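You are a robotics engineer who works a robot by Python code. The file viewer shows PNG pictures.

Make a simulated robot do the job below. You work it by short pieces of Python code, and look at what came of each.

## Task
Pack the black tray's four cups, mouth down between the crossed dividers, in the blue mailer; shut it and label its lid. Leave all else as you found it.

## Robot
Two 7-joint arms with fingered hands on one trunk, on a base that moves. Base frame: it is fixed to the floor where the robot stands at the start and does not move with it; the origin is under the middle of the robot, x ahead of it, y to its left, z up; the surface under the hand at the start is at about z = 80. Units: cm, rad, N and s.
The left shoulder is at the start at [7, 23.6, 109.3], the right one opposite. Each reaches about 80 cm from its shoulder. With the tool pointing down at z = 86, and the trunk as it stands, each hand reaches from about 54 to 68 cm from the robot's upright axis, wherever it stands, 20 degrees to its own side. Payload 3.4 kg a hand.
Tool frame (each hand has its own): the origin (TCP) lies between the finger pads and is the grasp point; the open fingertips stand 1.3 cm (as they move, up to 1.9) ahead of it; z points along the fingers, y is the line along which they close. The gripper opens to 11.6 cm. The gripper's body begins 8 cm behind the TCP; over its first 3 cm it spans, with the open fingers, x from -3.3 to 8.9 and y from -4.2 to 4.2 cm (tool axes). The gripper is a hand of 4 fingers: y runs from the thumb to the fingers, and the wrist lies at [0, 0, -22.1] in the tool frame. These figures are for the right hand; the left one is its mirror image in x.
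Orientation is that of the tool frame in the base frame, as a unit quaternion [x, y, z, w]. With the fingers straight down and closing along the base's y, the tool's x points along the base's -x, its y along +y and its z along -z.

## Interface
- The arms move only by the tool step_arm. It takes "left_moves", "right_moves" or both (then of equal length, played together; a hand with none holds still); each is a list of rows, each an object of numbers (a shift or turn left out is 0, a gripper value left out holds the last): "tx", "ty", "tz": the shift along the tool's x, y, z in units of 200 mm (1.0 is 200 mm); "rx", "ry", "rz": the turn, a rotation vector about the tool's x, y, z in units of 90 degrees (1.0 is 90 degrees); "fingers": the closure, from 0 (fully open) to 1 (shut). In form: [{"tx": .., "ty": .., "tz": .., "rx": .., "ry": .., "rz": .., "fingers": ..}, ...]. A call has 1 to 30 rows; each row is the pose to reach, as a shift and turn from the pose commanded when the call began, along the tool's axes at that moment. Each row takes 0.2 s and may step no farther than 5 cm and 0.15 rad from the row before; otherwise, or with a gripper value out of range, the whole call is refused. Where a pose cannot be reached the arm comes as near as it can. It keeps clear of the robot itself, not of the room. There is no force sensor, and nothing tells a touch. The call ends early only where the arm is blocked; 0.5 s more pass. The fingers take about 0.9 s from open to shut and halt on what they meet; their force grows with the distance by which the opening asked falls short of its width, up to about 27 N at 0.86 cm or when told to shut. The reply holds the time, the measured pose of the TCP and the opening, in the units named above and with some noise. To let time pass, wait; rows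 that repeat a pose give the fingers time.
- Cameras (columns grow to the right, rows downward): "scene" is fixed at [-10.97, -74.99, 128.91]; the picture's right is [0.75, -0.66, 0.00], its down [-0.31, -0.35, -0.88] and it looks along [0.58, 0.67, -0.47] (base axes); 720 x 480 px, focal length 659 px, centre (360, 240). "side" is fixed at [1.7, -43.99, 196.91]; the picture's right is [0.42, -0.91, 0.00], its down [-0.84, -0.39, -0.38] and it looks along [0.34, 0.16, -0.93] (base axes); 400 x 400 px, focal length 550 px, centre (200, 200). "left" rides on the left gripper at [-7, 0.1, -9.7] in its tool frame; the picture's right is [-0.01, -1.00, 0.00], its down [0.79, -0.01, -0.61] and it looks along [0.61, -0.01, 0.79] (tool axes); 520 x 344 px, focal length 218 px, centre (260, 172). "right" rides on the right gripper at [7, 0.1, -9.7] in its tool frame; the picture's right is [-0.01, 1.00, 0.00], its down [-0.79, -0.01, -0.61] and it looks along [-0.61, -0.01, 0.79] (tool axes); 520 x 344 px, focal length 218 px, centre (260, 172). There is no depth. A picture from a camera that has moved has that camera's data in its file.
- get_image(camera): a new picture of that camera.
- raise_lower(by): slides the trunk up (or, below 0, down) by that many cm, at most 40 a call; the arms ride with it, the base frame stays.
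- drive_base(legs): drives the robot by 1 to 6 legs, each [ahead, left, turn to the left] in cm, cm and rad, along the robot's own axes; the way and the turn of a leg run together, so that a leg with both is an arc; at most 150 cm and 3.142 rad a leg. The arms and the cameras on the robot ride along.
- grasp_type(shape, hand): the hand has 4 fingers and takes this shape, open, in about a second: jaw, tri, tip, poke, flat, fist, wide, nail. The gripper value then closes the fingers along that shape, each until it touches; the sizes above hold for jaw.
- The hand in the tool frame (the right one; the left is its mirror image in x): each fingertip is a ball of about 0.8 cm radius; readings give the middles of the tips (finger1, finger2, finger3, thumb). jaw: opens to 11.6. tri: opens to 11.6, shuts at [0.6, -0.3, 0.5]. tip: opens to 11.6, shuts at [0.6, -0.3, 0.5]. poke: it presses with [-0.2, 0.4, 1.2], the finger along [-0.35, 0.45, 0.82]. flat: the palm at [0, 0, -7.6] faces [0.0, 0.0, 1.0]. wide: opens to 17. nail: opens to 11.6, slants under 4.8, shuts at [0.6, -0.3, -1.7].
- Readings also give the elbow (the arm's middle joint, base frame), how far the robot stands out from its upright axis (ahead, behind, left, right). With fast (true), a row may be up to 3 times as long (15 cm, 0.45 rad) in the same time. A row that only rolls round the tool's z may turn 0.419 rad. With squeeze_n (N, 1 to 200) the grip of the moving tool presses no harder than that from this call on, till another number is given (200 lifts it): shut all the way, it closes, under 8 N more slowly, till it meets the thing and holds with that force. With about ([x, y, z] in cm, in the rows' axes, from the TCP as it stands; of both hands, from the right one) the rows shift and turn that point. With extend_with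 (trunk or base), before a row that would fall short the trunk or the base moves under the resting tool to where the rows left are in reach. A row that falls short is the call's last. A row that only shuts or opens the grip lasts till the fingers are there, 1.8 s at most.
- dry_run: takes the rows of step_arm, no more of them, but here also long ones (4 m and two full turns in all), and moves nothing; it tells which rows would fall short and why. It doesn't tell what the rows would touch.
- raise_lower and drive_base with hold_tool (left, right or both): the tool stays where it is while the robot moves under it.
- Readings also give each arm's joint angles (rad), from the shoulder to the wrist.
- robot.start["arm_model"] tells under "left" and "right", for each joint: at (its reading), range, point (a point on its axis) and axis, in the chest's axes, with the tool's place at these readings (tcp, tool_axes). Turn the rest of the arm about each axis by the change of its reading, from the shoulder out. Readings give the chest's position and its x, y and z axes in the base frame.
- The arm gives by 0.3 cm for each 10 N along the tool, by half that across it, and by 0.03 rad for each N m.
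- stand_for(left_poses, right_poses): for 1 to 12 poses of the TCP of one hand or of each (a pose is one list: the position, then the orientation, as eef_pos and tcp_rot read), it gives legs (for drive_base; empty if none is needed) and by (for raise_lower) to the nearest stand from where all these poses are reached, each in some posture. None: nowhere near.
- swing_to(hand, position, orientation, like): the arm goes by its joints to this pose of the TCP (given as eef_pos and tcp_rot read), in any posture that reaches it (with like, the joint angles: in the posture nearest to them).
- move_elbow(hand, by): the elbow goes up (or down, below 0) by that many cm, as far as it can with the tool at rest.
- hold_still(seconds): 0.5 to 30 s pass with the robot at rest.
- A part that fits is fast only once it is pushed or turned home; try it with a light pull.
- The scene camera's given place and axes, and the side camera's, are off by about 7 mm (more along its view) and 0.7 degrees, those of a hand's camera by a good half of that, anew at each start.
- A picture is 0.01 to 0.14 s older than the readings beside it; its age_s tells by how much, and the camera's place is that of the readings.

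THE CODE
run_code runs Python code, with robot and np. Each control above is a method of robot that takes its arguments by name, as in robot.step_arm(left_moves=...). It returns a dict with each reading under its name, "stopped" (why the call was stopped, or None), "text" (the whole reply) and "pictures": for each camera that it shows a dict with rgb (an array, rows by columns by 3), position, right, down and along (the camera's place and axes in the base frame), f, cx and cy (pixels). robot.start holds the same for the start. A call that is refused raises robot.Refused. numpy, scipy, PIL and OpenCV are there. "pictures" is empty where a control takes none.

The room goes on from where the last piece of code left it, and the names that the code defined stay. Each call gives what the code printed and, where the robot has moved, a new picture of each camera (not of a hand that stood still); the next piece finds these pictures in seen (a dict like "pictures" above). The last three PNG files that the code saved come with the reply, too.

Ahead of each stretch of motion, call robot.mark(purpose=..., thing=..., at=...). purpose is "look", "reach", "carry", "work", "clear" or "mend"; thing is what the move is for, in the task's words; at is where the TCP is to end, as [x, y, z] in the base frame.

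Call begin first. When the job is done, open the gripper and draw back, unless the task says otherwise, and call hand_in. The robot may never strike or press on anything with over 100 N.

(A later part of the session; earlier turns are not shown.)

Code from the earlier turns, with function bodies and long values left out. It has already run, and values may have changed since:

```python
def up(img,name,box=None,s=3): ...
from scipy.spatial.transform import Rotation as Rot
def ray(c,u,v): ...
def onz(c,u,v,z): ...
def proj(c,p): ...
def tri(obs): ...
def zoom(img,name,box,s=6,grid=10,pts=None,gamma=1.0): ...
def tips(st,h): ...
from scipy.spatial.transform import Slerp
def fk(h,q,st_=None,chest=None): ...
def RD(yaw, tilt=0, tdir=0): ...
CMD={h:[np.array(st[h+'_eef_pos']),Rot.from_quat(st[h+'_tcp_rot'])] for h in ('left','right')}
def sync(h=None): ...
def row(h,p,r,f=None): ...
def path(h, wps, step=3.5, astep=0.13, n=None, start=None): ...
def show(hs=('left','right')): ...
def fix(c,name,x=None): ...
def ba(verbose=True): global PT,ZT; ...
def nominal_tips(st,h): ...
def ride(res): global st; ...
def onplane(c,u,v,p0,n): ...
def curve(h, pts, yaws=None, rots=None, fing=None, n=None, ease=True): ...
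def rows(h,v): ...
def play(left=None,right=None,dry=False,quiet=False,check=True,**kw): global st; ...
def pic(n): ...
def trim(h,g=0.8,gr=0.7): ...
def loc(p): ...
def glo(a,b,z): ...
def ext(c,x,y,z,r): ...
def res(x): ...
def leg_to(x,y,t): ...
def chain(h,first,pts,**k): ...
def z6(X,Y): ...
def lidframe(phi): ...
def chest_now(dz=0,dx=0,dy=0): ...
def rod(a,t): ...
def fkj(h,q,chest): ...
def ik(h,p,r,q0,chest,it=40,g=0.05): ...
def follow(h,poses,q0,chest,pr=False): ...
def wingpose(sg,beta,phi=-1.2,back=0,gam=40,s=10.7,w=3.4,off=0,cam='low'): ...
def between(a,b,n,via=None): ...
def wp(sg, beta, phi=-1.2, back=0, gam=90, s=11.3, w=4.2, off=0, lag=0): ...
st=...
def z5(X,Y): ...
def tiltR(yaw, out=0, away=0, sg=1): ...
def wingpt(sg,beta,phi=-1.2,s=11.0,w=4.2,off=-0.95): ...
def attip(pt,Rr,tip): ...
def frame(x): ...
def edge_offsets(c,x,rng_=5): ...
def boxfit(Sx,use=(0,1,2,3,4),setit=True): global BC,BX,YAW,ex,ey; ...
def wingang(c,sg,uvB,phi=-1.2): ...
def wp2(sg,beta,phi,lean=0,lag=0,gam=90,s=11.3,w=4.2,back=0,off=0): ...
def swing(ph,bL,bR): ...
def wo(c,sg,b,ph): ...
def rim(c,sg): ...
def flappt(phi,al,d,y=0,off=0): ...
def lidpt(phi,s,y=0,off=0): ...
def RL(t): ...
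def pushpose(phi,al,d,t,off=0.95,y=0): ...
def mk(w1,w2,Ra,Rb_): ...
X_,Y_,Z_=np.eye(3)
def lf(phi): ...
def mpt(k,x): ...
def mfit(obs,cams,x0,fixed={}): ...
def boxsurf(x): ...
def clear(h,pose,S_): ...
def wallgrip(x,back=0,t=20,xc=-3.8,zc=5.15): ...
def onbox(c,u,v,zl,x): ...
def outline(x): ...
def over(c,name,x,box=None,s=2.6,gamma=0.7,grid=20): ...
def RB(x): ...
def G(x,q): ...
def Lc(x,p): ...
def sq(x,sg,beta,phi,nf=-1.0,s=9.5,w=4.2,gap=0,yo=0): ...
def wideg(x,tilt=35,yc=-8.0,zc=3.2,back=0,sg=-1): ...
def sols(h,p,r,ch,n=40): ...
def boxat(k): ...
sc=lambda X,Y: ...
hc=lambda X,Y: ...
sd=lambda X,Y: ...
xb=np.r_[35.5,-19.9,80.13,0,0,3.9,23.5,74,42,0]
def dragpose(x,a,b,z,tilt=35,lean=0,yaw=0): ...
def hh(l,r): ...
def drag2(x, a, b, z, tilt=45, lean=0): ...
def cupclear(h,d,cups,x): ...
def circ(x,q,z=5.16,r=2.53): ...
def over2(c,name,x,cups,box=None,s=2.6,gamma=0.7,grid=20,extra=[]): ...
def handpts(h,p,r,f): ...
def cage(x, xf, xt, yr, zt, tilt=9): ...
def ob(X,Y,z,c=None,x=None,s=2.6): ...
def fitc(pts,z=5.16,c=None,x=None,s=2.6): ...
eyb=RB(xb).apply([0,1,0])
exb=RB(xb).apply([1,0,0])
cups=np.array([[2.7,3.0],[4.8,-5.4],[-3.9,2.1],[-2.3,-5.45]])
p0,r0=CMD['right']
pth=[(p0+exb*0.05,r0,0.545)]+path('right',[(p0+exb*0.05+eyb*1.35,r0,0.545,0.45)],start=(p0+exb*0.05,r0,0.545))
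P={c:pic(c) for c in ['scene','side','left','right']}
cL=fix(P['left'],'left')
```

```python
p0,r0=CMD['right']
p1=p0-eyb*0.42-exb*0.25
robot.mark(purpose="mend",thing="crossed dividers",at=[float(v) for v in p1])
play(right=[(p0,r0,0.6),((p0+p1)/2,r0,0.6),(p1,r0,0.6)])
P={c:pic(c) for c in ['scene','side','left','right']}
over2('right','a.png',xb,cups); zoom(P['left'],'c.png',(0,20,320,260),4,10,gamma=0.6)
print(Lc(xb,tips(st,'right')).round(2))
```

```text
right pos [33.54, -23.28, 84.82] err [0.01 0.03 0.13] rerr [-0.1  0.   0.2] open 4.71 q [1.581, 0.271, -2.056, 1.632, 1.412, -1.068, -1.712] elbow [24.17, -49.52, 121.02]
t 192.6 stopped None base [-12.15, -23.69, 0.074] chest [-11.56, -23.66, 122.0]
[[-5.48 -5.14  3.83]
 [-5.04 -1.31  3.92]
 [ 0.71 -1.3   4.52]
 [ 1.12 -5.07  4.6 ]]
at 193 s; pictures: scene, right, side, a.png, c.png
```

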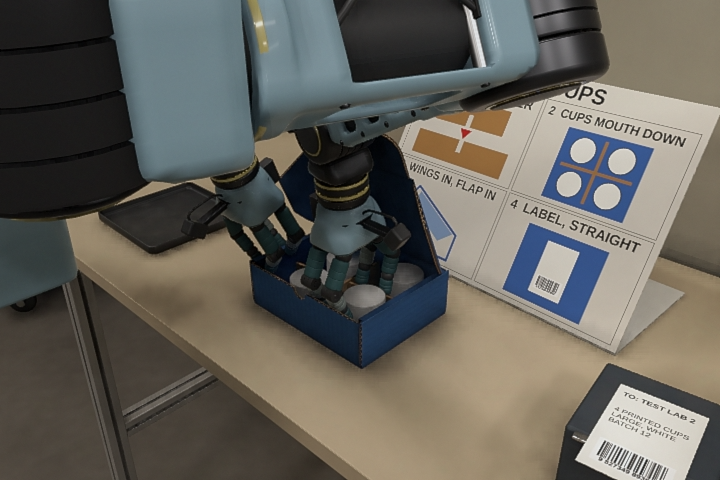

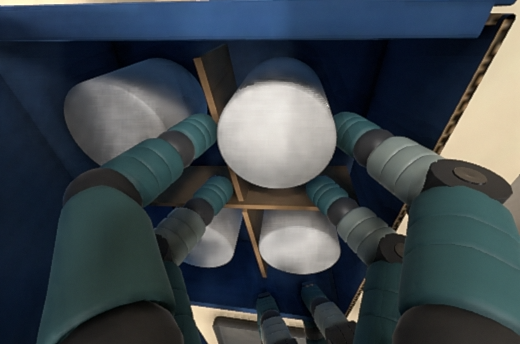

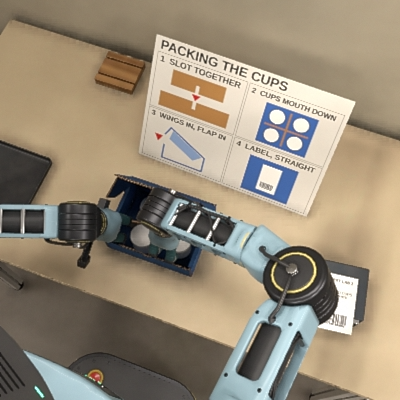

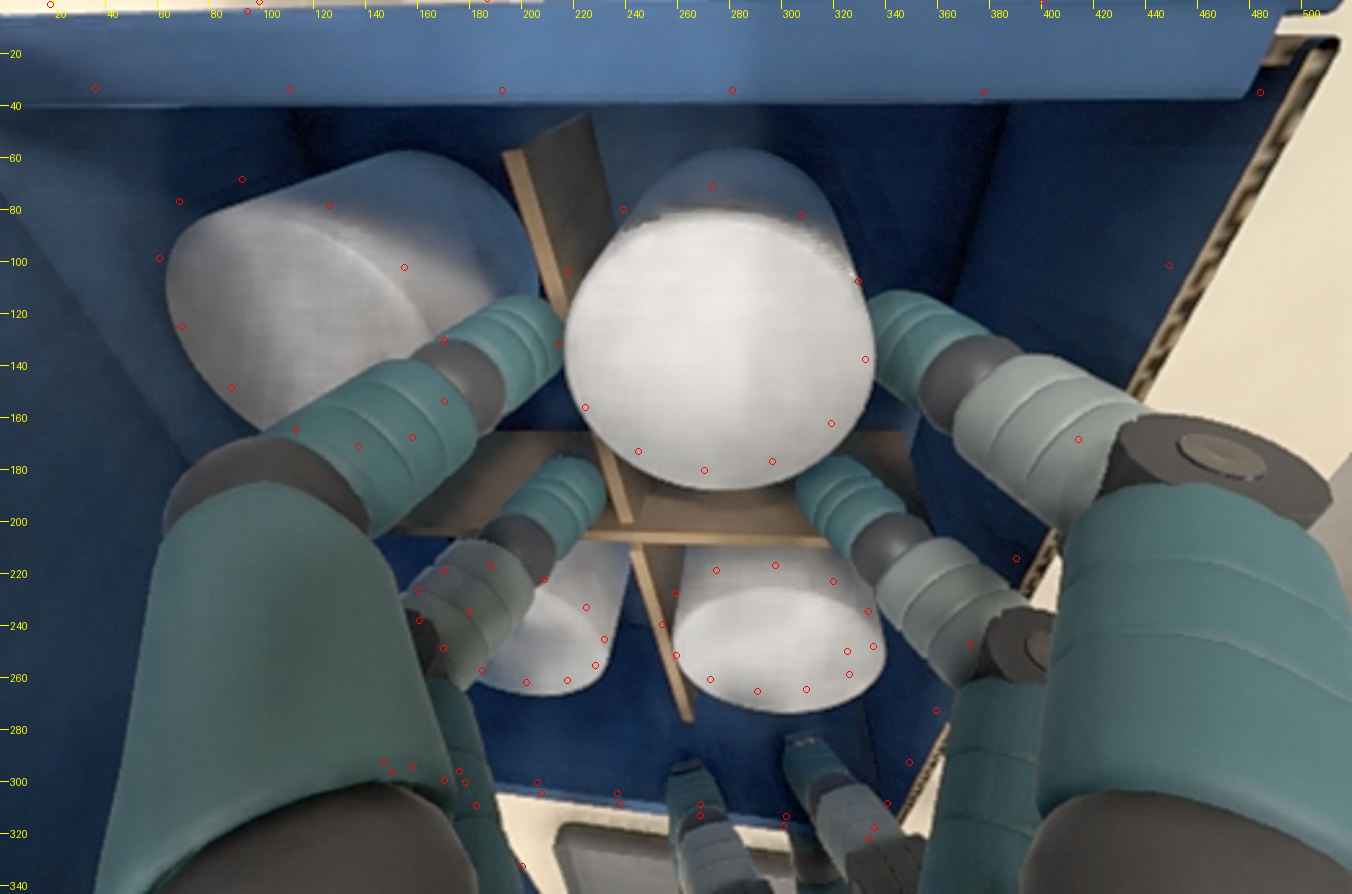

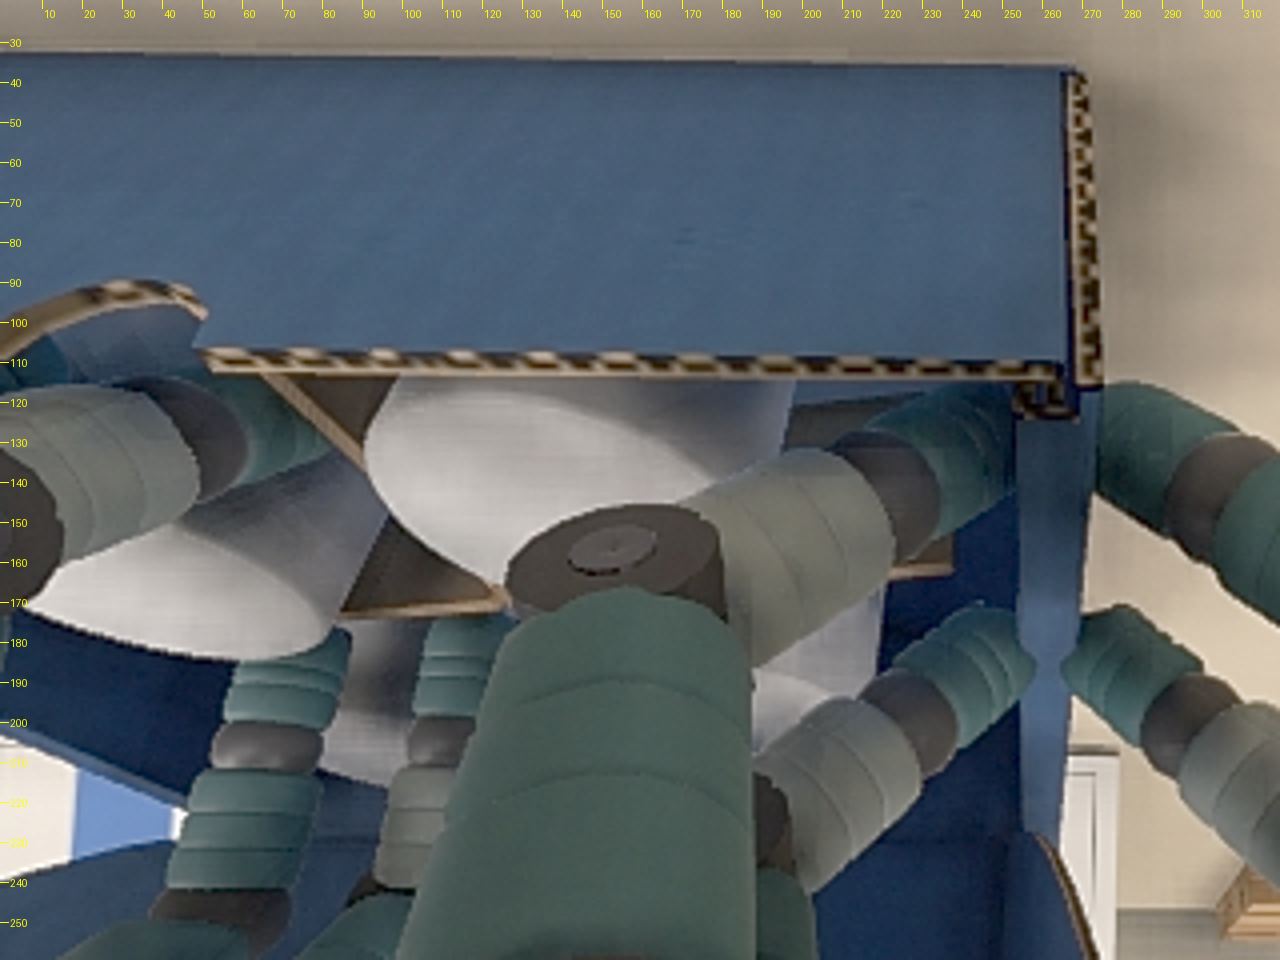

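```python
cR=fix(P['right'],'right'); cL=fix(P['left'],'left')
print('FR',fitc([(564,350),(585,280),(715,221),(605,438),(725,490),(835,450),(876,350),(850,280)]))
print('FL',fitc([(673,645),(700,690),(790,714),(868,686),(886,650),(770,587)]))
print('wall in',ob(100,106,6.37),ob(570,103,6.37),ob(1230,98,6.37))
print('front in',ob(1305,52,6.37),ob(1128,388,6.37),ob(1025,580,6.37),ob(900,810,6.37),'front bottom',ob(1005,110,0.15),ob(955,290,0.15),'back bottom',ob(295,110,0.15))
print('long',ob(511,151,4.3),ob(632,533,4.3),ob(688,720,4.3),'long bottom R end',ob(584,116,0.15),'short',ob(820,542,4.3),ob(440,532,4.3),'short F end bottom',ob(902,432,0.15))
print('Lcam: long L end',ob(952,568+80,4.3,cL,s=4),'long',ob(400,612+80,4.3,cL,s=4),'wall in',ob(1018,500+80,6.37,cL,s=4),ob(1023,800+80,6.37,cL,s=4),'short',ob(275,378+80,4.3,cL,s=4),'front bottom',ob(1075,68+80,0,cL,s=4),ob(20,53+80,0,cL,s=4))
```

```text
FR (array([-2.45, -5.01,  2.57]), array([-2.45, -5.02]))
FL (array([-4.21,  2.97,  2.65]), array([-4.22,  3.  ]))
wall in [ 5.2  -9.02  6.37] [-0.76 -9.08  6.37] [-7.45 -9.16  6.37]
front in [-7.9  -9.53  6.37] [-7.97 -5.87  6.37] [-8.02 -1.99  6.37] [-8.1   7.77  6.37] front bottom [-7.59 -8.35  0.15] [-7.66 -4.74  0.15] back bottom [ 7.36 -8.26  0.15]
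long [ 0.85 -8.23  4.3 ] [-0.57 -0.13  4.3 ] [-1.95  8.29  4.3 ] long bottom R end [ 0.79 -8.19  0.15] short [-4.9  -0.37  4.3 ] [4.36 0.42 4.3 ] short F end bottom [-7.39 -0.67  0.15]
Lcam: long L end [-2.02  7.9   4.3 ] long [-0.26 -2.62  4.3 ] wall in [-6.41  9.1   6.37] [3.73 9.17 6.37] short [-6.13 -0.73  4.3 ] front bottom [-8.13  9.77 -0.  ] [-8.01 -4.94  0.  ]
at 193 s; pictures: none, as the robot has not moved
```

```python
print(Lc(xb,tips(st,'left')).round(2))
xb2=xb.copy(); xb2[:2]=G(xb,[-0.15,0.03,0])[:2]; SF=boxsurf(xb2)
cups=np.array([[2.8,3.9],[4.8,-5.5],[-4.2,3.0],[-2.45,-5.0]])
Rnow=(np.array(st['right_eef_pos']),CMD['right'][1],0.545)
def lpush(a,b,z,t,ln=0,f=0.82):
    r=RB(xb)*Rot.from_euler('x',-ln,degrees=True)*Rot.from_euler('y',-t,degrees=True)*RD(180)
    return G(xb,[a,b,z])-r.apply([-1.9,(1-f)*5.8+0.8,0.42]),r,f
for t in (36,42,48):
  for ln in (0,10):
    for a in (-3.4,-0.62):
        d=lpush(a,7.5,4.2,t,ln); c=clear('left',d,SF); print(t,ln,a,{k:c[k] for k in('Lw','Lwall','front','lid')},cupclear('left',d,cups,xb),hh(d,Rnow))
```

```text
[[-5.69  8.55  4.92]
 [-2.25  8.73  6.25]
 [-2.23 10.52  6.3 ]
 [-5.64 10.53  4.97]]
36 0 -3.4 {'Lw': 1.8, 'Lwall': 0.5, 'front': 1.0, 'lid': 6.3} [1.8, 10.6, 0.4, 7.5] 3.7
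36 0 -0.62 {'Lw': -0.2, 'Lwall': 0.5, 'front': 3.3, 'lid': 3.8} [0.9, 9.3, 0.8, 7.0] 3.4
36 10 -3.4 {'Lw': 1.9, 'Lwall': 0.7, 'front': 1.3, 'lid': 6.3} [2.0, 11.1, 0.7, 8.2] 4.8
36 10 -0.62 {'Lw': 0.0, 'Lwall': 0.7, 'front': 3.5, 'lid': 3.8} [1.1, 10.2, 1.2, 7.7] 5.1
42 0 -3.4 {'Lw': 2.6, 'Lwall': 0.5, 'front': 0.6, 'lid': 6.4} [2.1, 10.8, 0.4, 7.6] 4.0
42 0 -0.62 {'Lw': 0.4, 'Lwall': 0.5, 'front': 2.7, 'lid': 3.9} [1.1, 9.6, 0.7, 6.9] 3.6
42 10 -3.4 {'Lw': 3.0, 'Lwall': 0.6, 'front': 0.8, 'lid': 6.4} [2.3, 11.2, 0.7, 8.2] 4.8
42 10 -0.62 {'Lw': 0.5, 'Lwall': 0.6, 'front': 2.9, 'lid': 3.9} [1.4, 10.4, 1.0, 7.6] 5.0
48 0 -3.4 {'Lw': 2.5, 'Lwall': 0.6, 'front': 0.1, 'lid': 6.6} [2.4, 11.0, 0.3, 7.6] 4.2
48 0 -0.62 {'Lw': 1.1, 'Lwall': 0.6, 'front': 2.0, 'lid': 4.0} [1.4, 9.8, 0.5, 6.9] 3.8
48 10 -3.4 {'Lw': 3.0, 'Lwall': 0.7, 'front': 0.3, 'lid': 6.6} [2.7, 11.4, 0.6, 8.2] 4.8
48 10 -0.62 {'Lw': 1.6, 'Lwall': 0.7, 'front': 2.2, 'lid': 4.0} [1.6, 10.6, 0.8, 7.5] 4.9
at 193 s; pictures: none, as the robot has not moved
```

```python
pL,rL=CMD['left']; pL=np.array(st['left_eef_pos'])-[0,0,0.1]
a1=lpush(-3.6,7.5,4.1,36,4); a2=lpush(-0.62,7.55,4.1,45,5)
Lp=[(pL,rL,0.82)]+path('left',[a1+(1.2,),a2+(0.75,)],start=(pL,rL,0.82))
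for d in Lp:
    c=clear('left',d,SF); print(Lc(xb,d[0]+d[1].apply([-1.9,1.84,0.42])).round(1),{k:c[k] for k in('Lw','Lwall','front','lid')},cupclear('left',d,cups,xb))
robot.mark(purpose="mend",thing="crossed dividers",at=[float(v) for v in a2[0]])
play(left=Lp,right=[(CMD['right'][0],CMD['right'][1],0.545)])
P={c:pic(c) for c in ['scene','side','left','right']}
over2('right','a.png',xb,cups); over2('left','c.png',xb,cups)
print(Lc(xb,tips(st,'right')).round(2),Lc(xb,tips(st,'left')).round(2))
```

```text
[-5.7  7.8  4.8] {'Lw': 1.0, 'Lwall': 0.7, 'front': 0.5, 'lid': 5.3} [3.1, 11.3, 1.4, 8.4]
[-5.   7.7  4.6] {'Lw': 1.3, 'Lwall': 0.6, 'front': 0.8, 'lid': 5.8} [2.7, 11.2, 1.1, 8.3]
[-4.3  7.6  4.3] {'Lw': 1.5, 'Lwall': 0.7, 'front': 1.1, 'lid': 6.3} [2.3, 11.1, 0.8, 8.1]
[-3.6  7.5  4.1] {'Lw': 1.9, 'Lwall': 0.6, 'front': 0.9, 'lid': 6.6} [1.9, 10.9, 0.6, 7.9]
[-2.9  7.5  4.1] {'Lw': 1.6, 'Lwall': 0.7, 'front': 1.3, 'lid': 5.9} [1.7, 10.7, 0.5, 7.7]
[-2.1  7.5  4.1] {'Lw': 1.3, 'Lwall': 0.7, 'front': 1.8, 'lid': 5.3} [1.5, 10.5, 0.4, 7.5]
[-1.4  7.5  4.1] {'Lw': 1.0, 'Lwall': 0.7, 'front': 2.1, 'lid': 4.6} [1.4, 10.3, 0.5, 7.4]
[-0.6  7.6  4.1] {'Lw': 0.7, 'Lwall': 0.7, 'front': 2.4, 'lid': 4.0} [1.4, 10.2, 0.7, 7.2]
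left hand would fall short: row 5, 6, 7, 8 (row 5: joint 5, 7 at its end (1 is at the shoulder); short by 0.5 cm and 0.035 rad; another posture of the arm reaches the last pose; with extend_with the robot looks for a place from which the rows are in reach)
left fingertips at the last pose, as now bent (base frame): [[34.2, -11.5, 84.2], [36.9, -11.0, 86.8], [36.7, -9.2, 86.7], [34.2, -9.6, 84.1]]
right fingertips at the last pose, as now bent (base frame): [[30.4, -25.4, 83.8], [30.6, -21.6, 83.8], [36.3, -21.2, 84.6], [37.0, -24.9, 84.6]]
Traceback (most recent call last):
  File "code116", line 7, in <module>
    play(left=Lp,right=[(CMD['right'][0],CMD['right'][1],0.545)])
    ~~~~^^^^^^^^^^^^^^^^^^^^^^^^^^^^^^^^^^^^^^^^^^^^^^^^^^^^^^^^^
  File "code28", line 20, in play
    if 'fall short' in t or 'every row is in reach' not in t: print(t); raise RuntimeError('dry run fails')
                                                                        ^^^^^^^^^^^^^^^^^^^^^^^^^^^^^^^^^^^
RuntimeError: dry run fails
at 193 s; pictures: scene, side
```

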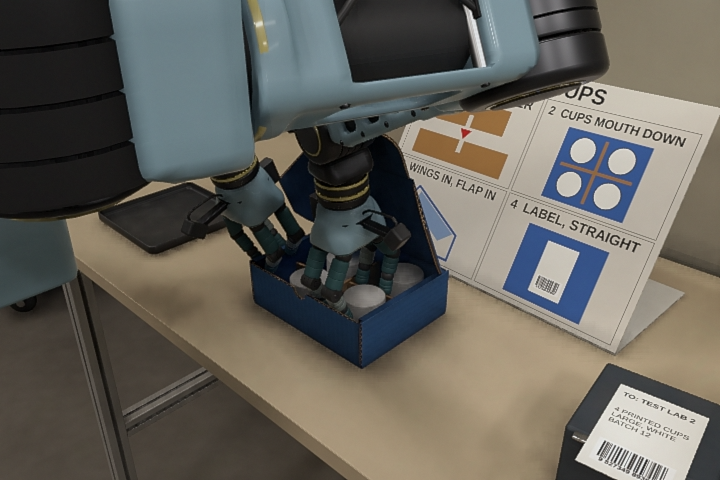

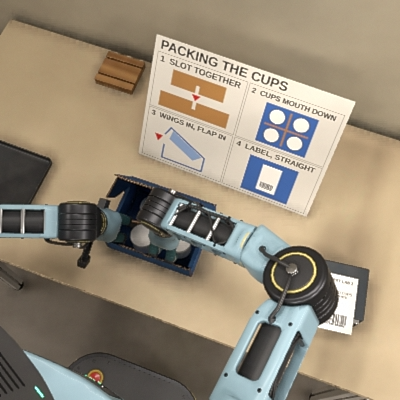

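```python
def lpush(a,b,z,t,ln=0,yw=0,f=0.8):
    r=RB(xb)*Rot.from_euler('x',-ln,degrees=True)*Rot.from_euler('y',-t,degrees=True)*RD(180+yw)
    return G(xb,[a,b,z])-r.apply([-1.9,(1-f)*5.8+0.8,0.42]),r,f
qL=np.array(st['left_joint angles']); ch=chest_now()
for t in (38,42):
  for ln in (-8,0):
    for yw in (0,-8,-16):
        a1=lpush(-3.6,7.5,4.1,32,ln/2,yw/2); a2=lpush(-0.62,7.55,4.1,t,ln,yw)
        Lp=[(pL,rL,0.8)]+path('left',[a1+(1.2,),a2+(0.75,)],start=(pL,rL,0.8))
        cs=[clear('left',d,SF) for d in Lp[1:]]; m={k:min(c[k] for c in cs) for k in('Lw','Lwall','front','lid')}
        tx=robot.dry_run(left_moves=rows('left',Lp))['text']
        print(t,ln,yw,m,min(min(cupclear('left',d,cups,xb)) for d in Lp),hh(a2,Rnow),follow('left',Lp,qL,ch)[:3],'OK' if 'every row is in reach' in tx else tx[:110])
```

```text
38 -8 0 {'Lw': 0.3, 'Lwall': 0.5, 'front': 1.0, 'lid': 3.9} 0.2 2.3 (np.float64(0.0), np.int64(5), np.float64(0.007)) OK
38 -8 -8 {'Lw': -0.2, 'Lwall': 0.1, 'front': 0.9, 'lid': 3.5} 0.1 1.9 (np.float64(0.03), np.int64(5), np.float64(0.0)) OK
38 -8 -16 {'Lw': -1.0, 'Lwall': -0.1, 'front': 0.7, 'lid': 3.0} 0.1 1.5 (np.float64(0.08), np.int64(5), np.float64(0.0)) OK
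38 0 0 {'Lw': -0.2, 'Lwall': 0.7, 'front': 1.1, 'lid': 3.9} 0.4 3.6 (np.float64(0.0), np.int64(5), np.float64(0.033)) OK
38 0 -8 {'Lw': 0.2, 'Lwall': 0.2, 'front': 1.0, 'lid': 3.9} 0.4 3.2 (np.float64(0.0), np.int64(5), np.float64(0.01)) OK
38 0 -16 {'Lw': -0.5, 'Lwall': -0.1, 'front': 0.8, 'lid': 3.2} 0.3 2.8 (np.float64(0.02), np.int64(5), np.float64(0.0)) OK
42 -8 0 {'Lw': 0.9, 'Lwall': 0.5, 'front': 1.0, 'lid': 3.9} 0.2 2.5 (np.float64(0.0), np.int64(5), np.float64(0.106)) left hand would fall short: row 7 (row 7: joint 5, 7 at its end (1 is at the shoulder); short by 0.5 cm and 0.
42 -8 -8 {'Lw': 0.1, 'Lwall': 0.2, 'front': 0.9, 'lid': 3.6} 0.1 2.1 (np.float64(0.0), np.int64(5), np.float64(0.017)) OK
42 -8 -16 {'Lw': -0.6, 'Lwall': -0.1, 'front': 0.7, 'lid': 3.0} 0.0 1.8 (np.float64(0.0), np.int64(5), np.float64(0.001)) OK
42 0 0 {'Lw': 0.3, 'Lwall': 0.7, 'front': 1.1, 'lid': 3.9} 0.4 3.8 (np.float64(0.0), np.int64(5), np.float64(0.153)) left hand would fall short: row 6, 7 (row 6: joint 5, 7 at its end (1 is at the shoulder); short by 0.3 cm and
42 0 -8 {'Lw': 0.8, 'Lwall': 0.3, 'front': 1.0, 'lid': 3.9} 0.3 3.3 (np.float64(0.0), np.int64(5), np.float64(0.066)) OK
42 0 -16 {'Lw': 0.0, 'Lwall': 0.0, 'front': 0.8, 'lid': 3.3} 0.3 3.0 (np.float64(0.0), np.int64(5), np.float64(0.039)) OK
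at 193 s; pictures: scene, side
```

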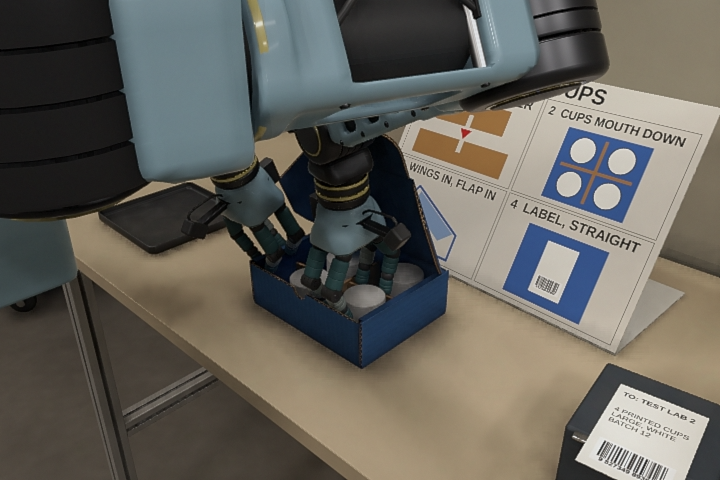

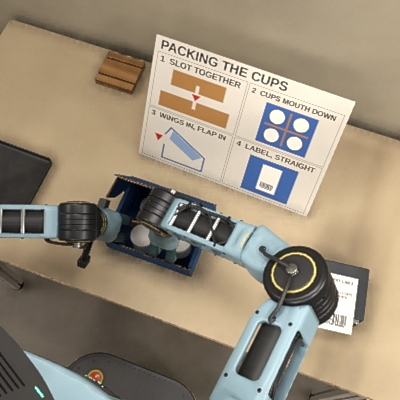

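```python
a1=lpush(-3.6,7.5,4.15,31,-1,-2); a2=lpush(-0.75,7.55,4.1,39,-3,-5)
Lp=[(pL,rL,0.8)]+path('left',[a1+(1.2,),a2+(0.75,)],start=(pL,rL,0.8))
cs=[clear('left',d,SF) for d in Lp[1:]]; print({k:min(c[k] for c in cs) for k in('Lw','Lwall','front','lid')})
robot.mark(purpose="mend",thing="crossed dividers",at=[float(v) for v in a2[0]])
play(left=Lp,right=[(CMD['right'][0],CMD['right'][1],0.545)])
P={c:pic(c) for c in ['scene','side','left','right']}
over2('right','a.png',xb,cups); over2('left','c.png',xb,cups)
print(Lc(xb,tips(st,'right')).round(2),Lc(xb,tips(st,'left')).round(2))
```

```text
{'Lw': 0.5, 'Lwall': 0.4, 'front': 1.1, 'lid': 4.0}
left pos [35.47, -10.64, 86.03] err [ 0.01 -0.01  0.08] rerr [-0.2 -0.   0.1] open 2.5 q [0.937, 0.656, -1.538, 2.014, -2.864, 1.41, 2.941] elbow [11.32, 15.76, 107.94]
right pos [33.57, -23.24, 84.8] err [0.04 0.07 0.11] rerr [-0.   0.1  0.1] open 5.3 q [1.587, 0.272, -2.053, 1.637, 1.414, -1.073, -1.71] elbow [23.94, -49.84, 121.01]
t 194.6 stopped None base [-12.15, -23.69, 0.074] chest [-11.57, -23.68, 121.72]
[[-5.45 -5.1   3.81]
 [-5.5  -1.27  3.83]
 [ 1.32 -1.29  4.57]
 [ 1.32 -4.99  4.62]] [[-0.74  7.46  4.22]
 [ 2.19  7.05  6.54]
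 [ 2.43 10.98  7.  ]
 [-0.41 11.46  4.58]]
at 195 s; pictures: scene, right, left, side, a.png, c.png
```

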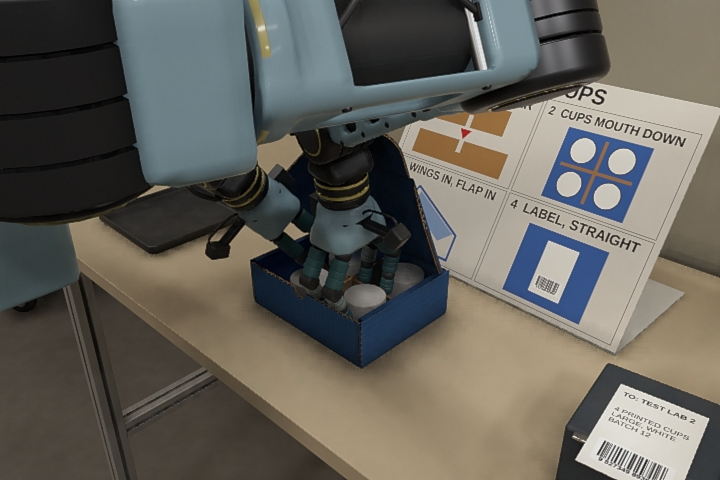

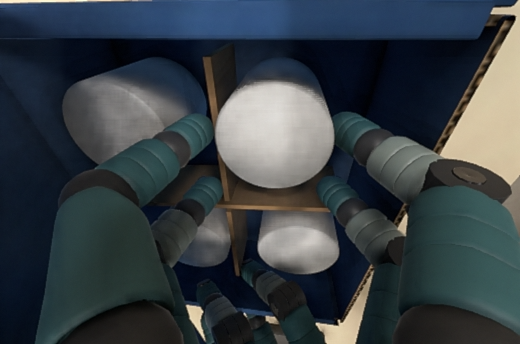

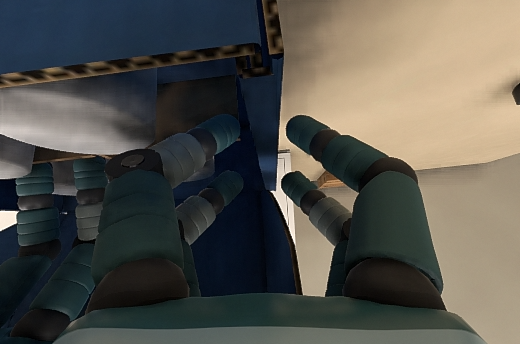

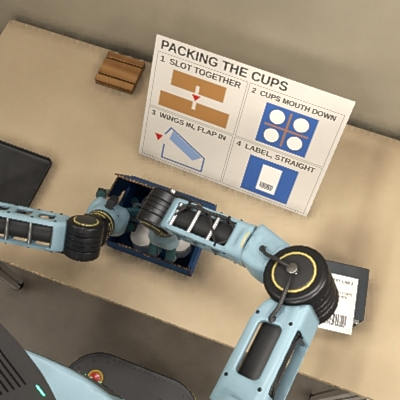

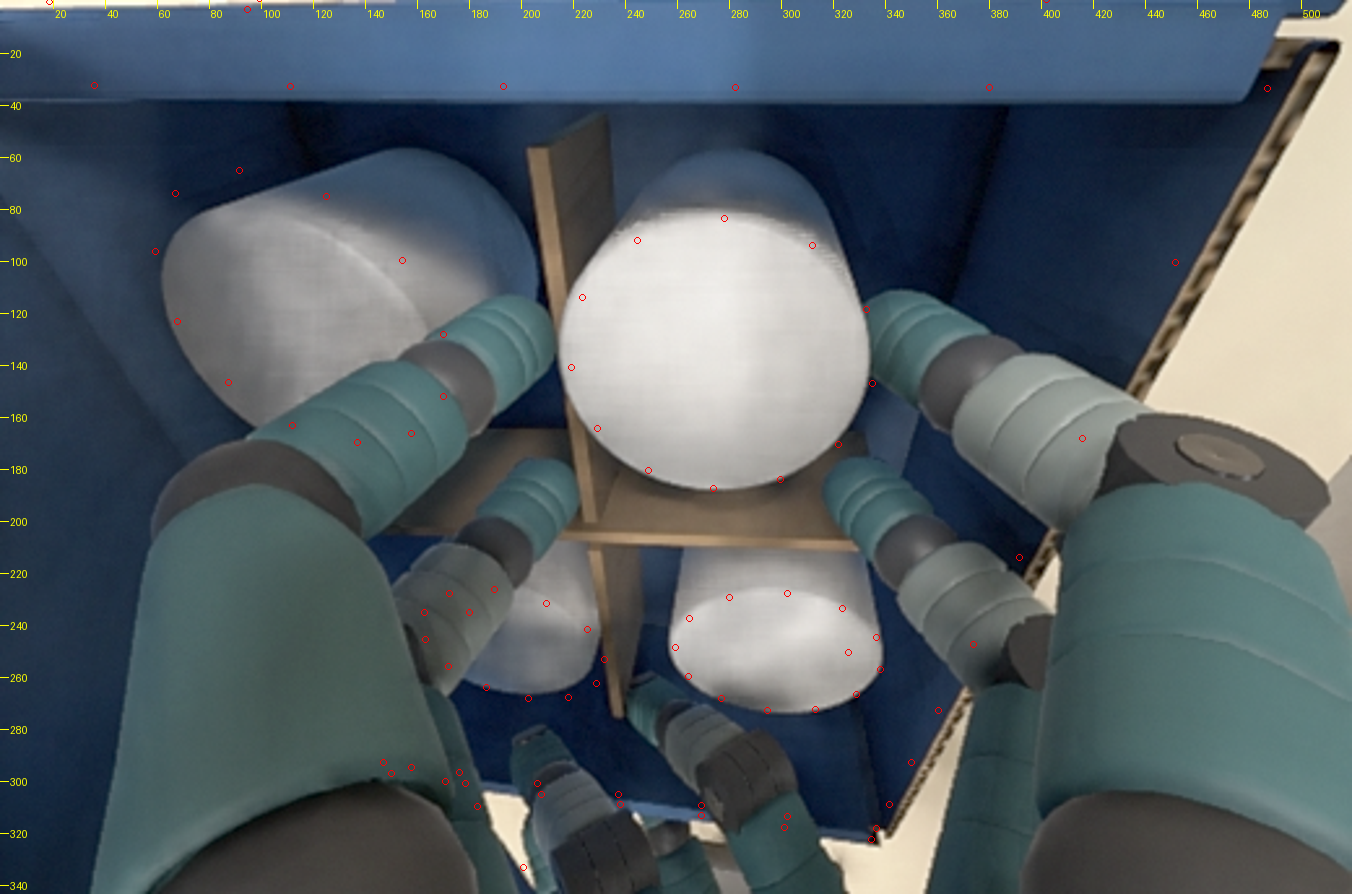

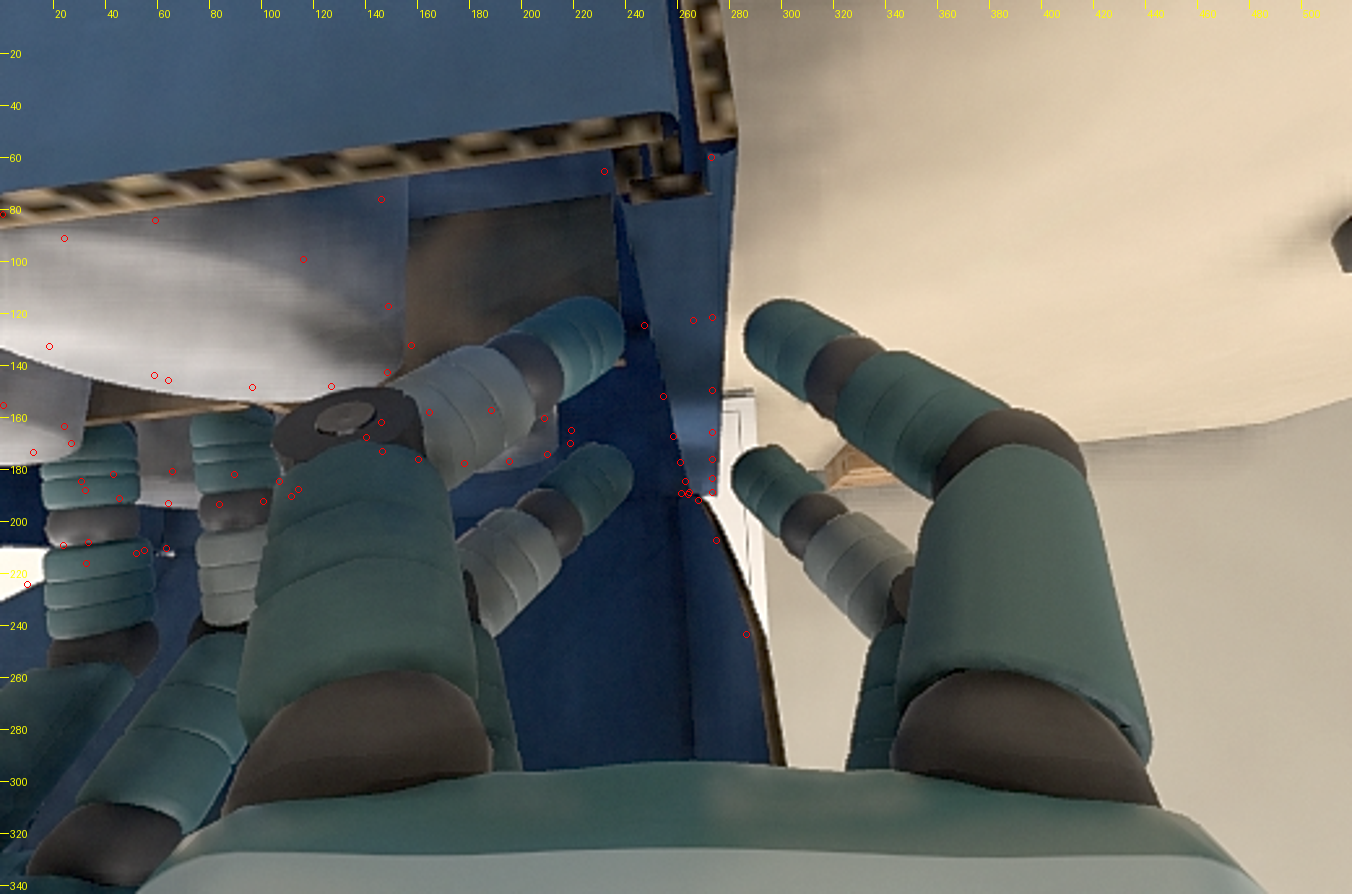

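```python
cR=fix(P['right'],'right'); cL=fix(P['left'],'left')
print('wall in',ob(100,100,6.37),ob(570,102,6.37),ob(1230,103,6.37))
print('front bottom',ob(1003,110,0.15),ob(955,290,0.15),'back bottom',ob(293,110,0.15))
print('long',ob(538,148,4.3),ob(592,533,4.3),ob(617,716,4.3),'short',ob(820,544,4.3),ob(440,532,4.3),'short F end bottom',ob(862,432,0.15))
print('Lcam: long L end',ob(626,362,4.3,cL),ob(612,196,0.15,cL),'wall in',ob(627,205,6.37,cL),ob(690,495,6.37,cL),'wall out',ob(737,140,6.37,cL),ob(717,495,6.37,cL))
print('BR',fitc([(161,275),(175,232),(215,209),(185,355),(250,425),(270,206),(360,248)]))
```

```text
wall in [ 5.16 -9.05  6.37] [-0.74 -9.06  6.37] [-7.44 -9.08  6.37]
front bottom [-7.52 -8.32  0.15] [-7.63 -4.72  0.15] back bottom [ 7.41 -8.24  0.15]
long [ 0.44 -8.25  4.3 ] [ 0.43 -0.01  4.3 ] [0.44 8.56 4.3 ] short [-4.88 -0.29  4.3 ] [4.37 0.42 4.3 ] short F end bottom [-6.3  -0.57  0.15]
Lcam: long L end [0.73 8.25 4.3 ] [0.4  8.26 0.15] wall in [-7.3   9.31  6.37] [7.77 9.24 6.37] wall out [-7.84 10.18  6.37] [ 8.37 10.16  6.37]
BR (array([ 4.94, -4.87,  2.67]), array([ 5.05, -5.  ]))
at 195 s; pictures: none, as the robot has not moved
```

```python
xb2=xb.copy(); xb2[:2]=G(xb,[-0.1,0.03,0])[:2]; SF=boxsurf(xb2)
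cups=np.array([[3.1,3.6],[4.9,-5.3],[-4.2,3.0],[-2.3,-5.0]])
def sq(x,sg,beta,phi,nf=-1.0,s=10.5,w=4.2,gap=0,yo=0,gam=20,d=None):
    # upper tip pair: front tip on the wing's outer face, back tip at nf from the lid's plane
    H,sh,n=lf(phi); b=np.radians(beta); wh=sg*Y_*np.cos(b)+n*np.sin(b); wn=-sg*Y_*np.sin(b)+n*np.cos(b)
    th=H+sg*8.75*Y_+s*sh+w*wh-(0.93+gap)*wn
    if d is None: d=(th-H)@n-nf
    g=np.radians(gam); z=-sg*Y_*np.cos(g)-sh*np.sin(g); upv=sh*np.cos(g)-sg*Y_*np.sin(g); y=-n; r=Rot.from_matrix(np.c_[np.cross(y,z),y,z])
    return G(x,th-n*d/2-(0.42+yo)*z-1.9*upv),RB(x)*r,float(1-(d-1.6)/11.6)
PH=23.7
pre=sq(xb2,-1,42,PH,yo=3.0,d=5.4)
p0,r0=CMD['right']
rm=RB(xb)*Rot.from_euler('x',40,degrees=True)*Rot.from_euler('y',-12,degrees=True)*RD(0)
ra=Slerp([0,1],Rot.concatenate([r0,rm]))(0.0)
Rp=chain('right',[(p0,r0,0.518,3,1),(p0-r0.apply([0,0,3.6]),r0,0.518,1.3)],[G(xb,[-4.2,-5,12.5]),G(xb,[-6.0,-12.5,15.0]),G(xb,[-2.5,-18,15.5]),pre[0]],rots=[(0,Slerp([0,1],Rot.concatenate([r0,rm]))(0.25)),(1,rm),(2,Slerp([0,1],Rot.concatenate([rm,pre[1]]))(0.7)),(3,pre[1])],fing=[(3,pre[2])])
GW=dict(t=17,xc=-3.6,zc=4.85); g=wallgrip(xb2,0,**GW); g=(g[0]-[0,0,0.1],g[1])
Lp=path('left',[(g[0],g[1],0.8,1.2)]); Lp+=[(g[0],g[1],0.8),(g[0],g[1],0.9),(g[0],g[1],1.0)]
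print(len(Rp),len(Lp))
for i,d in enumerate(Rp):
    c=clear('right',d,SF); print(Lc(xb,d[0]).round(1),min(c.values()),min(c,key=c.get),hh(Lp[min(i,len(Lp)-1)],d),min(cupclear('right',d,cups,xb)),'wrist',(d[0]-d[1].apply([0,0,22.1])).round(0))
print([ (min(clear('left',d,SF).items(),key=lambda a:a[1])) for d in Lp])
o=follow('right',Rp+[sq(xb2,-1,b,PH) for b in (60,90,120,148)],np.array(st['right_joint angles']),chest_now()); print(o[:3],o[3][-1].round(2))
play(left=Lp,right=Rp+[sq(xb2,-1,b,PH) for b in (60,90,120,148)],dry=True)
```

```text
29 7
[-2.2 -3.3  4.6] -0.8 flap 3.1 0.1 wrist [ 31. -23. 107.]
[-2.3 -3.3  5.7] -0.2 flap 3.5 0.2 wrist [ 31. -24. 108.]
[-2.5 -3.3  6.9] 0.2 flap 3.8 0.7 wrist [ 31. -24. 109.]
[-2.6 -3.3  8.1] 0.5 flap 3.9 1.7 wrist [ 30. -24. 110.]
[-2.9 -3.4  9. ] 0.7 flap 4.7 2.6 wrist [ 31. -24. 111.]
[-3.4 -3.8 10.5] 0.1 flap 5.1 4.2 wrist [ 31. -26. 113.]
[-3.9 -4.4 11.7] -0.4 flap 5.9 5.1 wrist [ 31. -27. 114.]
[-4.2 -5.1 12.6] -0.5 flap 6.4 5.7 wrist [ 31. -29. 114.]
[-4.4 -5.5 12.9] -0.6 flap 6.9 5.9 wrist [ 31. -31. 115.]
[-4.7 -6.1 13.3] 0.3 flap 7.2 6.2 wrist [ 31. -33. 115.]
[-4.9 -6.8 13.6] 0.1 Rw 7.8 6.5 wrist [ 31. -35. 114.]
[-5.1 -7.6 13.9] -0.5 Rw 8.5 7.0 wrist [ 31. -37. 114.]
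[-5.3 -8.4 14.1] -0.3 Rw 9.4 7.5 wrist [ 31. -39. 114.]
[-5.5 -9.3 14.4] 0.8 Rw 10.4 7.9 wrist [ 30. -40. 114.]
[ -5.7 -10.1  14.6] 1.8 Rw 11.4 8.4 wrist [ 29. -42. 113.]
[ -5.8 -10.9  14.7] 2.7 Rw 12.5 8.9 wrist [ 29. -44. 113.]
[ -5.9 -11.7  14.9] 3.4 Rw 13.5 9.5 wrist [ 28. -46. 112.]
[ -6.  -12.4  15. ] 3.5 Rw 14.1 10.0 wrist [ 27. -47. 112.]
[ -5.9 -13.3  15.1] 2.7 Rw 15.0 10.5 wrist [ 28. -49. 111.]
[ -5.7 -14.3  15.2] 1.8 Rw 16.0 11.0 wrist [ 29. -50. 111.]
[ -5.3 -15.2  15.3] 1.3 Rw 17.1 11.6 wrist [ 30. -52. 110.]
[ -4.7 -16.2  15.3] 1.7 Rw 18.2 12.1 wrist [ 31. -54. 109.]
[ -4.1 -17.   15.4] 2.5 Rw 19.2 12.6 wrist [ 32. -55. 108.]
[ -3.4 -17.6  15.4] 3.3 Rw 20.2 12.9 wrist [ 33. -56. 107.]
[ -2.7 -18.   15.5] 3.3 Rw 20.9 12.9 wrist [ 33. -57. 106.]
[ -1.4 -18.   15.5] 3.4 Rw 21.6 12.8 wrist [ 35. -58. 105.]
[  0.6 -17.8  15.6] 4.1 Rw 21.7 12.5 wrist [ 36. -58. 104.]
[  2.9 -17.   15.6] 2.6 Rw 21.1 11.8 wrist [ 38. -57. 103.]
[  4.1 -16.3  15.7] 2.2 Rw 20.6 11.0 wrist [ 39. -57. 103.]
[('Lwall', 0.4), ('Lw', 0.5), ('Lw', 0.3), ('Lw', 0.1), ('Lw', 0.1), ('Lw', 0.1), ('Lwall', -0.5)]
(np.float64(0.32), np.int64(4), np.float64(0.0)) [ 0.4   0.56 -0.48  1.54  1.82 -1.1  -0.16]
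every row is in reach
left fingertips at the last pose, as now bent (base frame): [[29.4, -12.6, 84.3], [33.0, -12.3, 85.5], [32.7, -8.3, 85.5], [29.1, -8.6, 84.3]]
right fingertips at the last pose, as now bent (base frame): [[41.4, -25.1, 97.1], [42.9, -26.3, 93.8], [36.7, -26.8, 91.1], [35.1, -25.6, 94.2]]
at 195 s; pictures: scene, side
```

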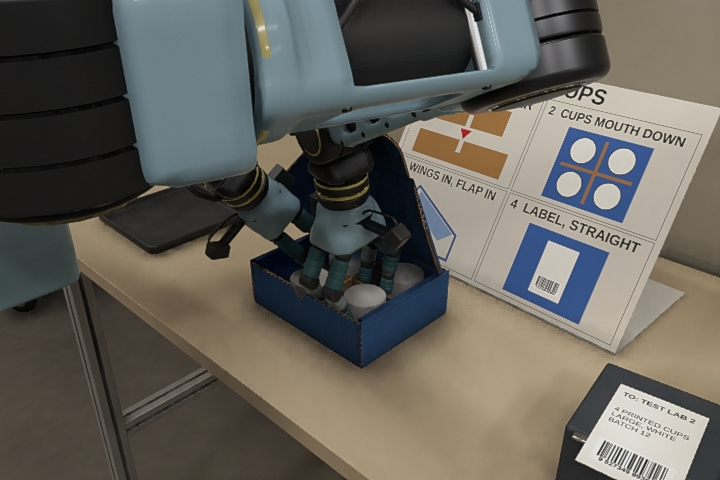

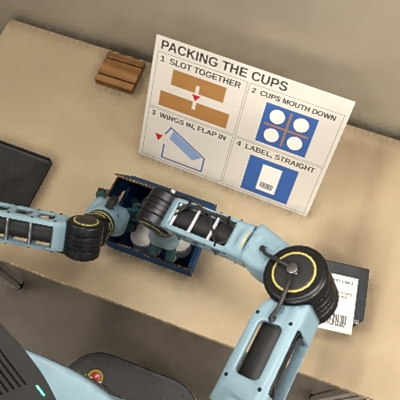

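```python
Rp=chain('right',[(p0,r0,0.518,3,1),(p0-r0.apply([0,0,3.9]),r0,0.518,1.3)],[G(xb,[-6.2,-4.6,10.6]),G(xb,[-8.0,-12.0,13.0]),G(xb,[-3.2,-17.8,15.0]),pre[0]],rots=[(0,Slerp([0,1],Rot.concatenate([r0,rm]))(0.22)),(1,rm),(2,Slerp([0,1],Rot.concatenate([rm,pre[1]]))(0.7)),(3,pre[1])],fing=[(0,0.6),(3,pre[2])])
GW=dict(t=21,xc=-3.7,zc=4.95); g=wallgrip(xb2,0,**GW); g=(g[0]-[0,0,0.05],g[1])
Lp=path('left',[(g[0],g[1],0.8,1.2)]); Lp+=[(g[0],g[1],0.8),(g[0],g[1],0.9),(g[0],g[1],1.0)]
cl=[]
for i,d in enumerate(Rp):
    c=clear('right',d,SF); cl.append((min(c.values()),min(c,key=c.get),float(hh(Lp[min(i,len(Lp)-1)],d))))
print(len(Rp),cl)
print([ (min(clear('left',d,SF).items(),key=lambda a:a[1])) for d in Lp])
ok=all(c[0]>0.4 for c in cl[3:])
if ok:
    robot.mark(purpose="reach",thing="right wing of the mailer's lid",at=[float(v) for v in pre[0]])
    play(left=Lp,right=Rp,squeeze_n=25)
    P={c:pic(c) for c in ['scene','side','left','right']}
    over2('right','a.png',xb2,[]); over2('left','c.png',xb2,[]); over2('side','b.png',xb2,[],(90,150,250,290),6,0.6,10)
    print(Lc(xb,tips(st,'left')).round(2))
```

```text
29 [(-0.8, 'flap', 3.2), (-0.1, 'flap', 3.6), (0.3, 'flap', 4.1), (0.6, 'flap', 4.5), (1.0, 'front', 4.7), (1.7, 'flap', 5.0), (2.1, 'flap', 5.8), (2.1, 'flap', 6.1), (2.2, 'flap', 6.5), (2.6, 'flap', 7.1), (2.2, 'Rw', 7.7), (1.8, 'Rw', 8.6), (2.1, 'Rw', 9.4), (3.0, 'Rw', 10.4), (3.7, 'front', 11.3), (4.2, 'front', 12.3), (4.7, 'front', 13.2), (5.1, 'front', 13.7), (4.5, 'Rw', 14.7), (3.6, 'Rw', 15.7), (2.8, 'Rw', 16.9), (2.5, 'Rw', 17.9), (2.7, 'Rw', 19.0), (3.3, 'Rw', 20.0), (3.2, 'Rw', 20.7), (3.1, 'Rw', 21.5), (3.9, 'Rw', 21.5), (2.5, 'Rw', 21.0), (2.2, 'Rw', 20.6)]
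[('Lwall', 0.4), ('Lwall', 0.6), ('Lw', 0.8), ('front', 0.3), ('front', 0.3), ('Lwall', 0.3), ('Lwall', -0.5)]
left pos [30.82, -10.65, 85.12] err [-0.08 -0.09 -0.3 ] rerr [ 0.  -0.3 -0.3] open 0.82 q [0.932, 0.702, -1.436, 2.051, -2.494, 1.449, 2.918] elbow [11.05, 16.96, 108.64]
right pos [40.54, -35.93, 95.72] err [-0.14 -0.02 -0.06] rerr [ 0.2 -0.1  0.1] open 3.87 q [1.096, 1.042, -1.508, 1.447, 2.817, -0.927, -0.679] elbow [12.88, -67.8, 114.27]
t 201.5 stopped None base [-12.15, -23.69, 0.074] chest [-11.62, -23.73, 121.77]
[[-5.65  8.54  3.87]
 [-2.1   8.52  5.33]
 [-2.18 10.46  5.39]
 [-5.71 10.44  3.98]]
at 201 s; pictures: scene, right, left, side, a.png, c.png, b.png
```

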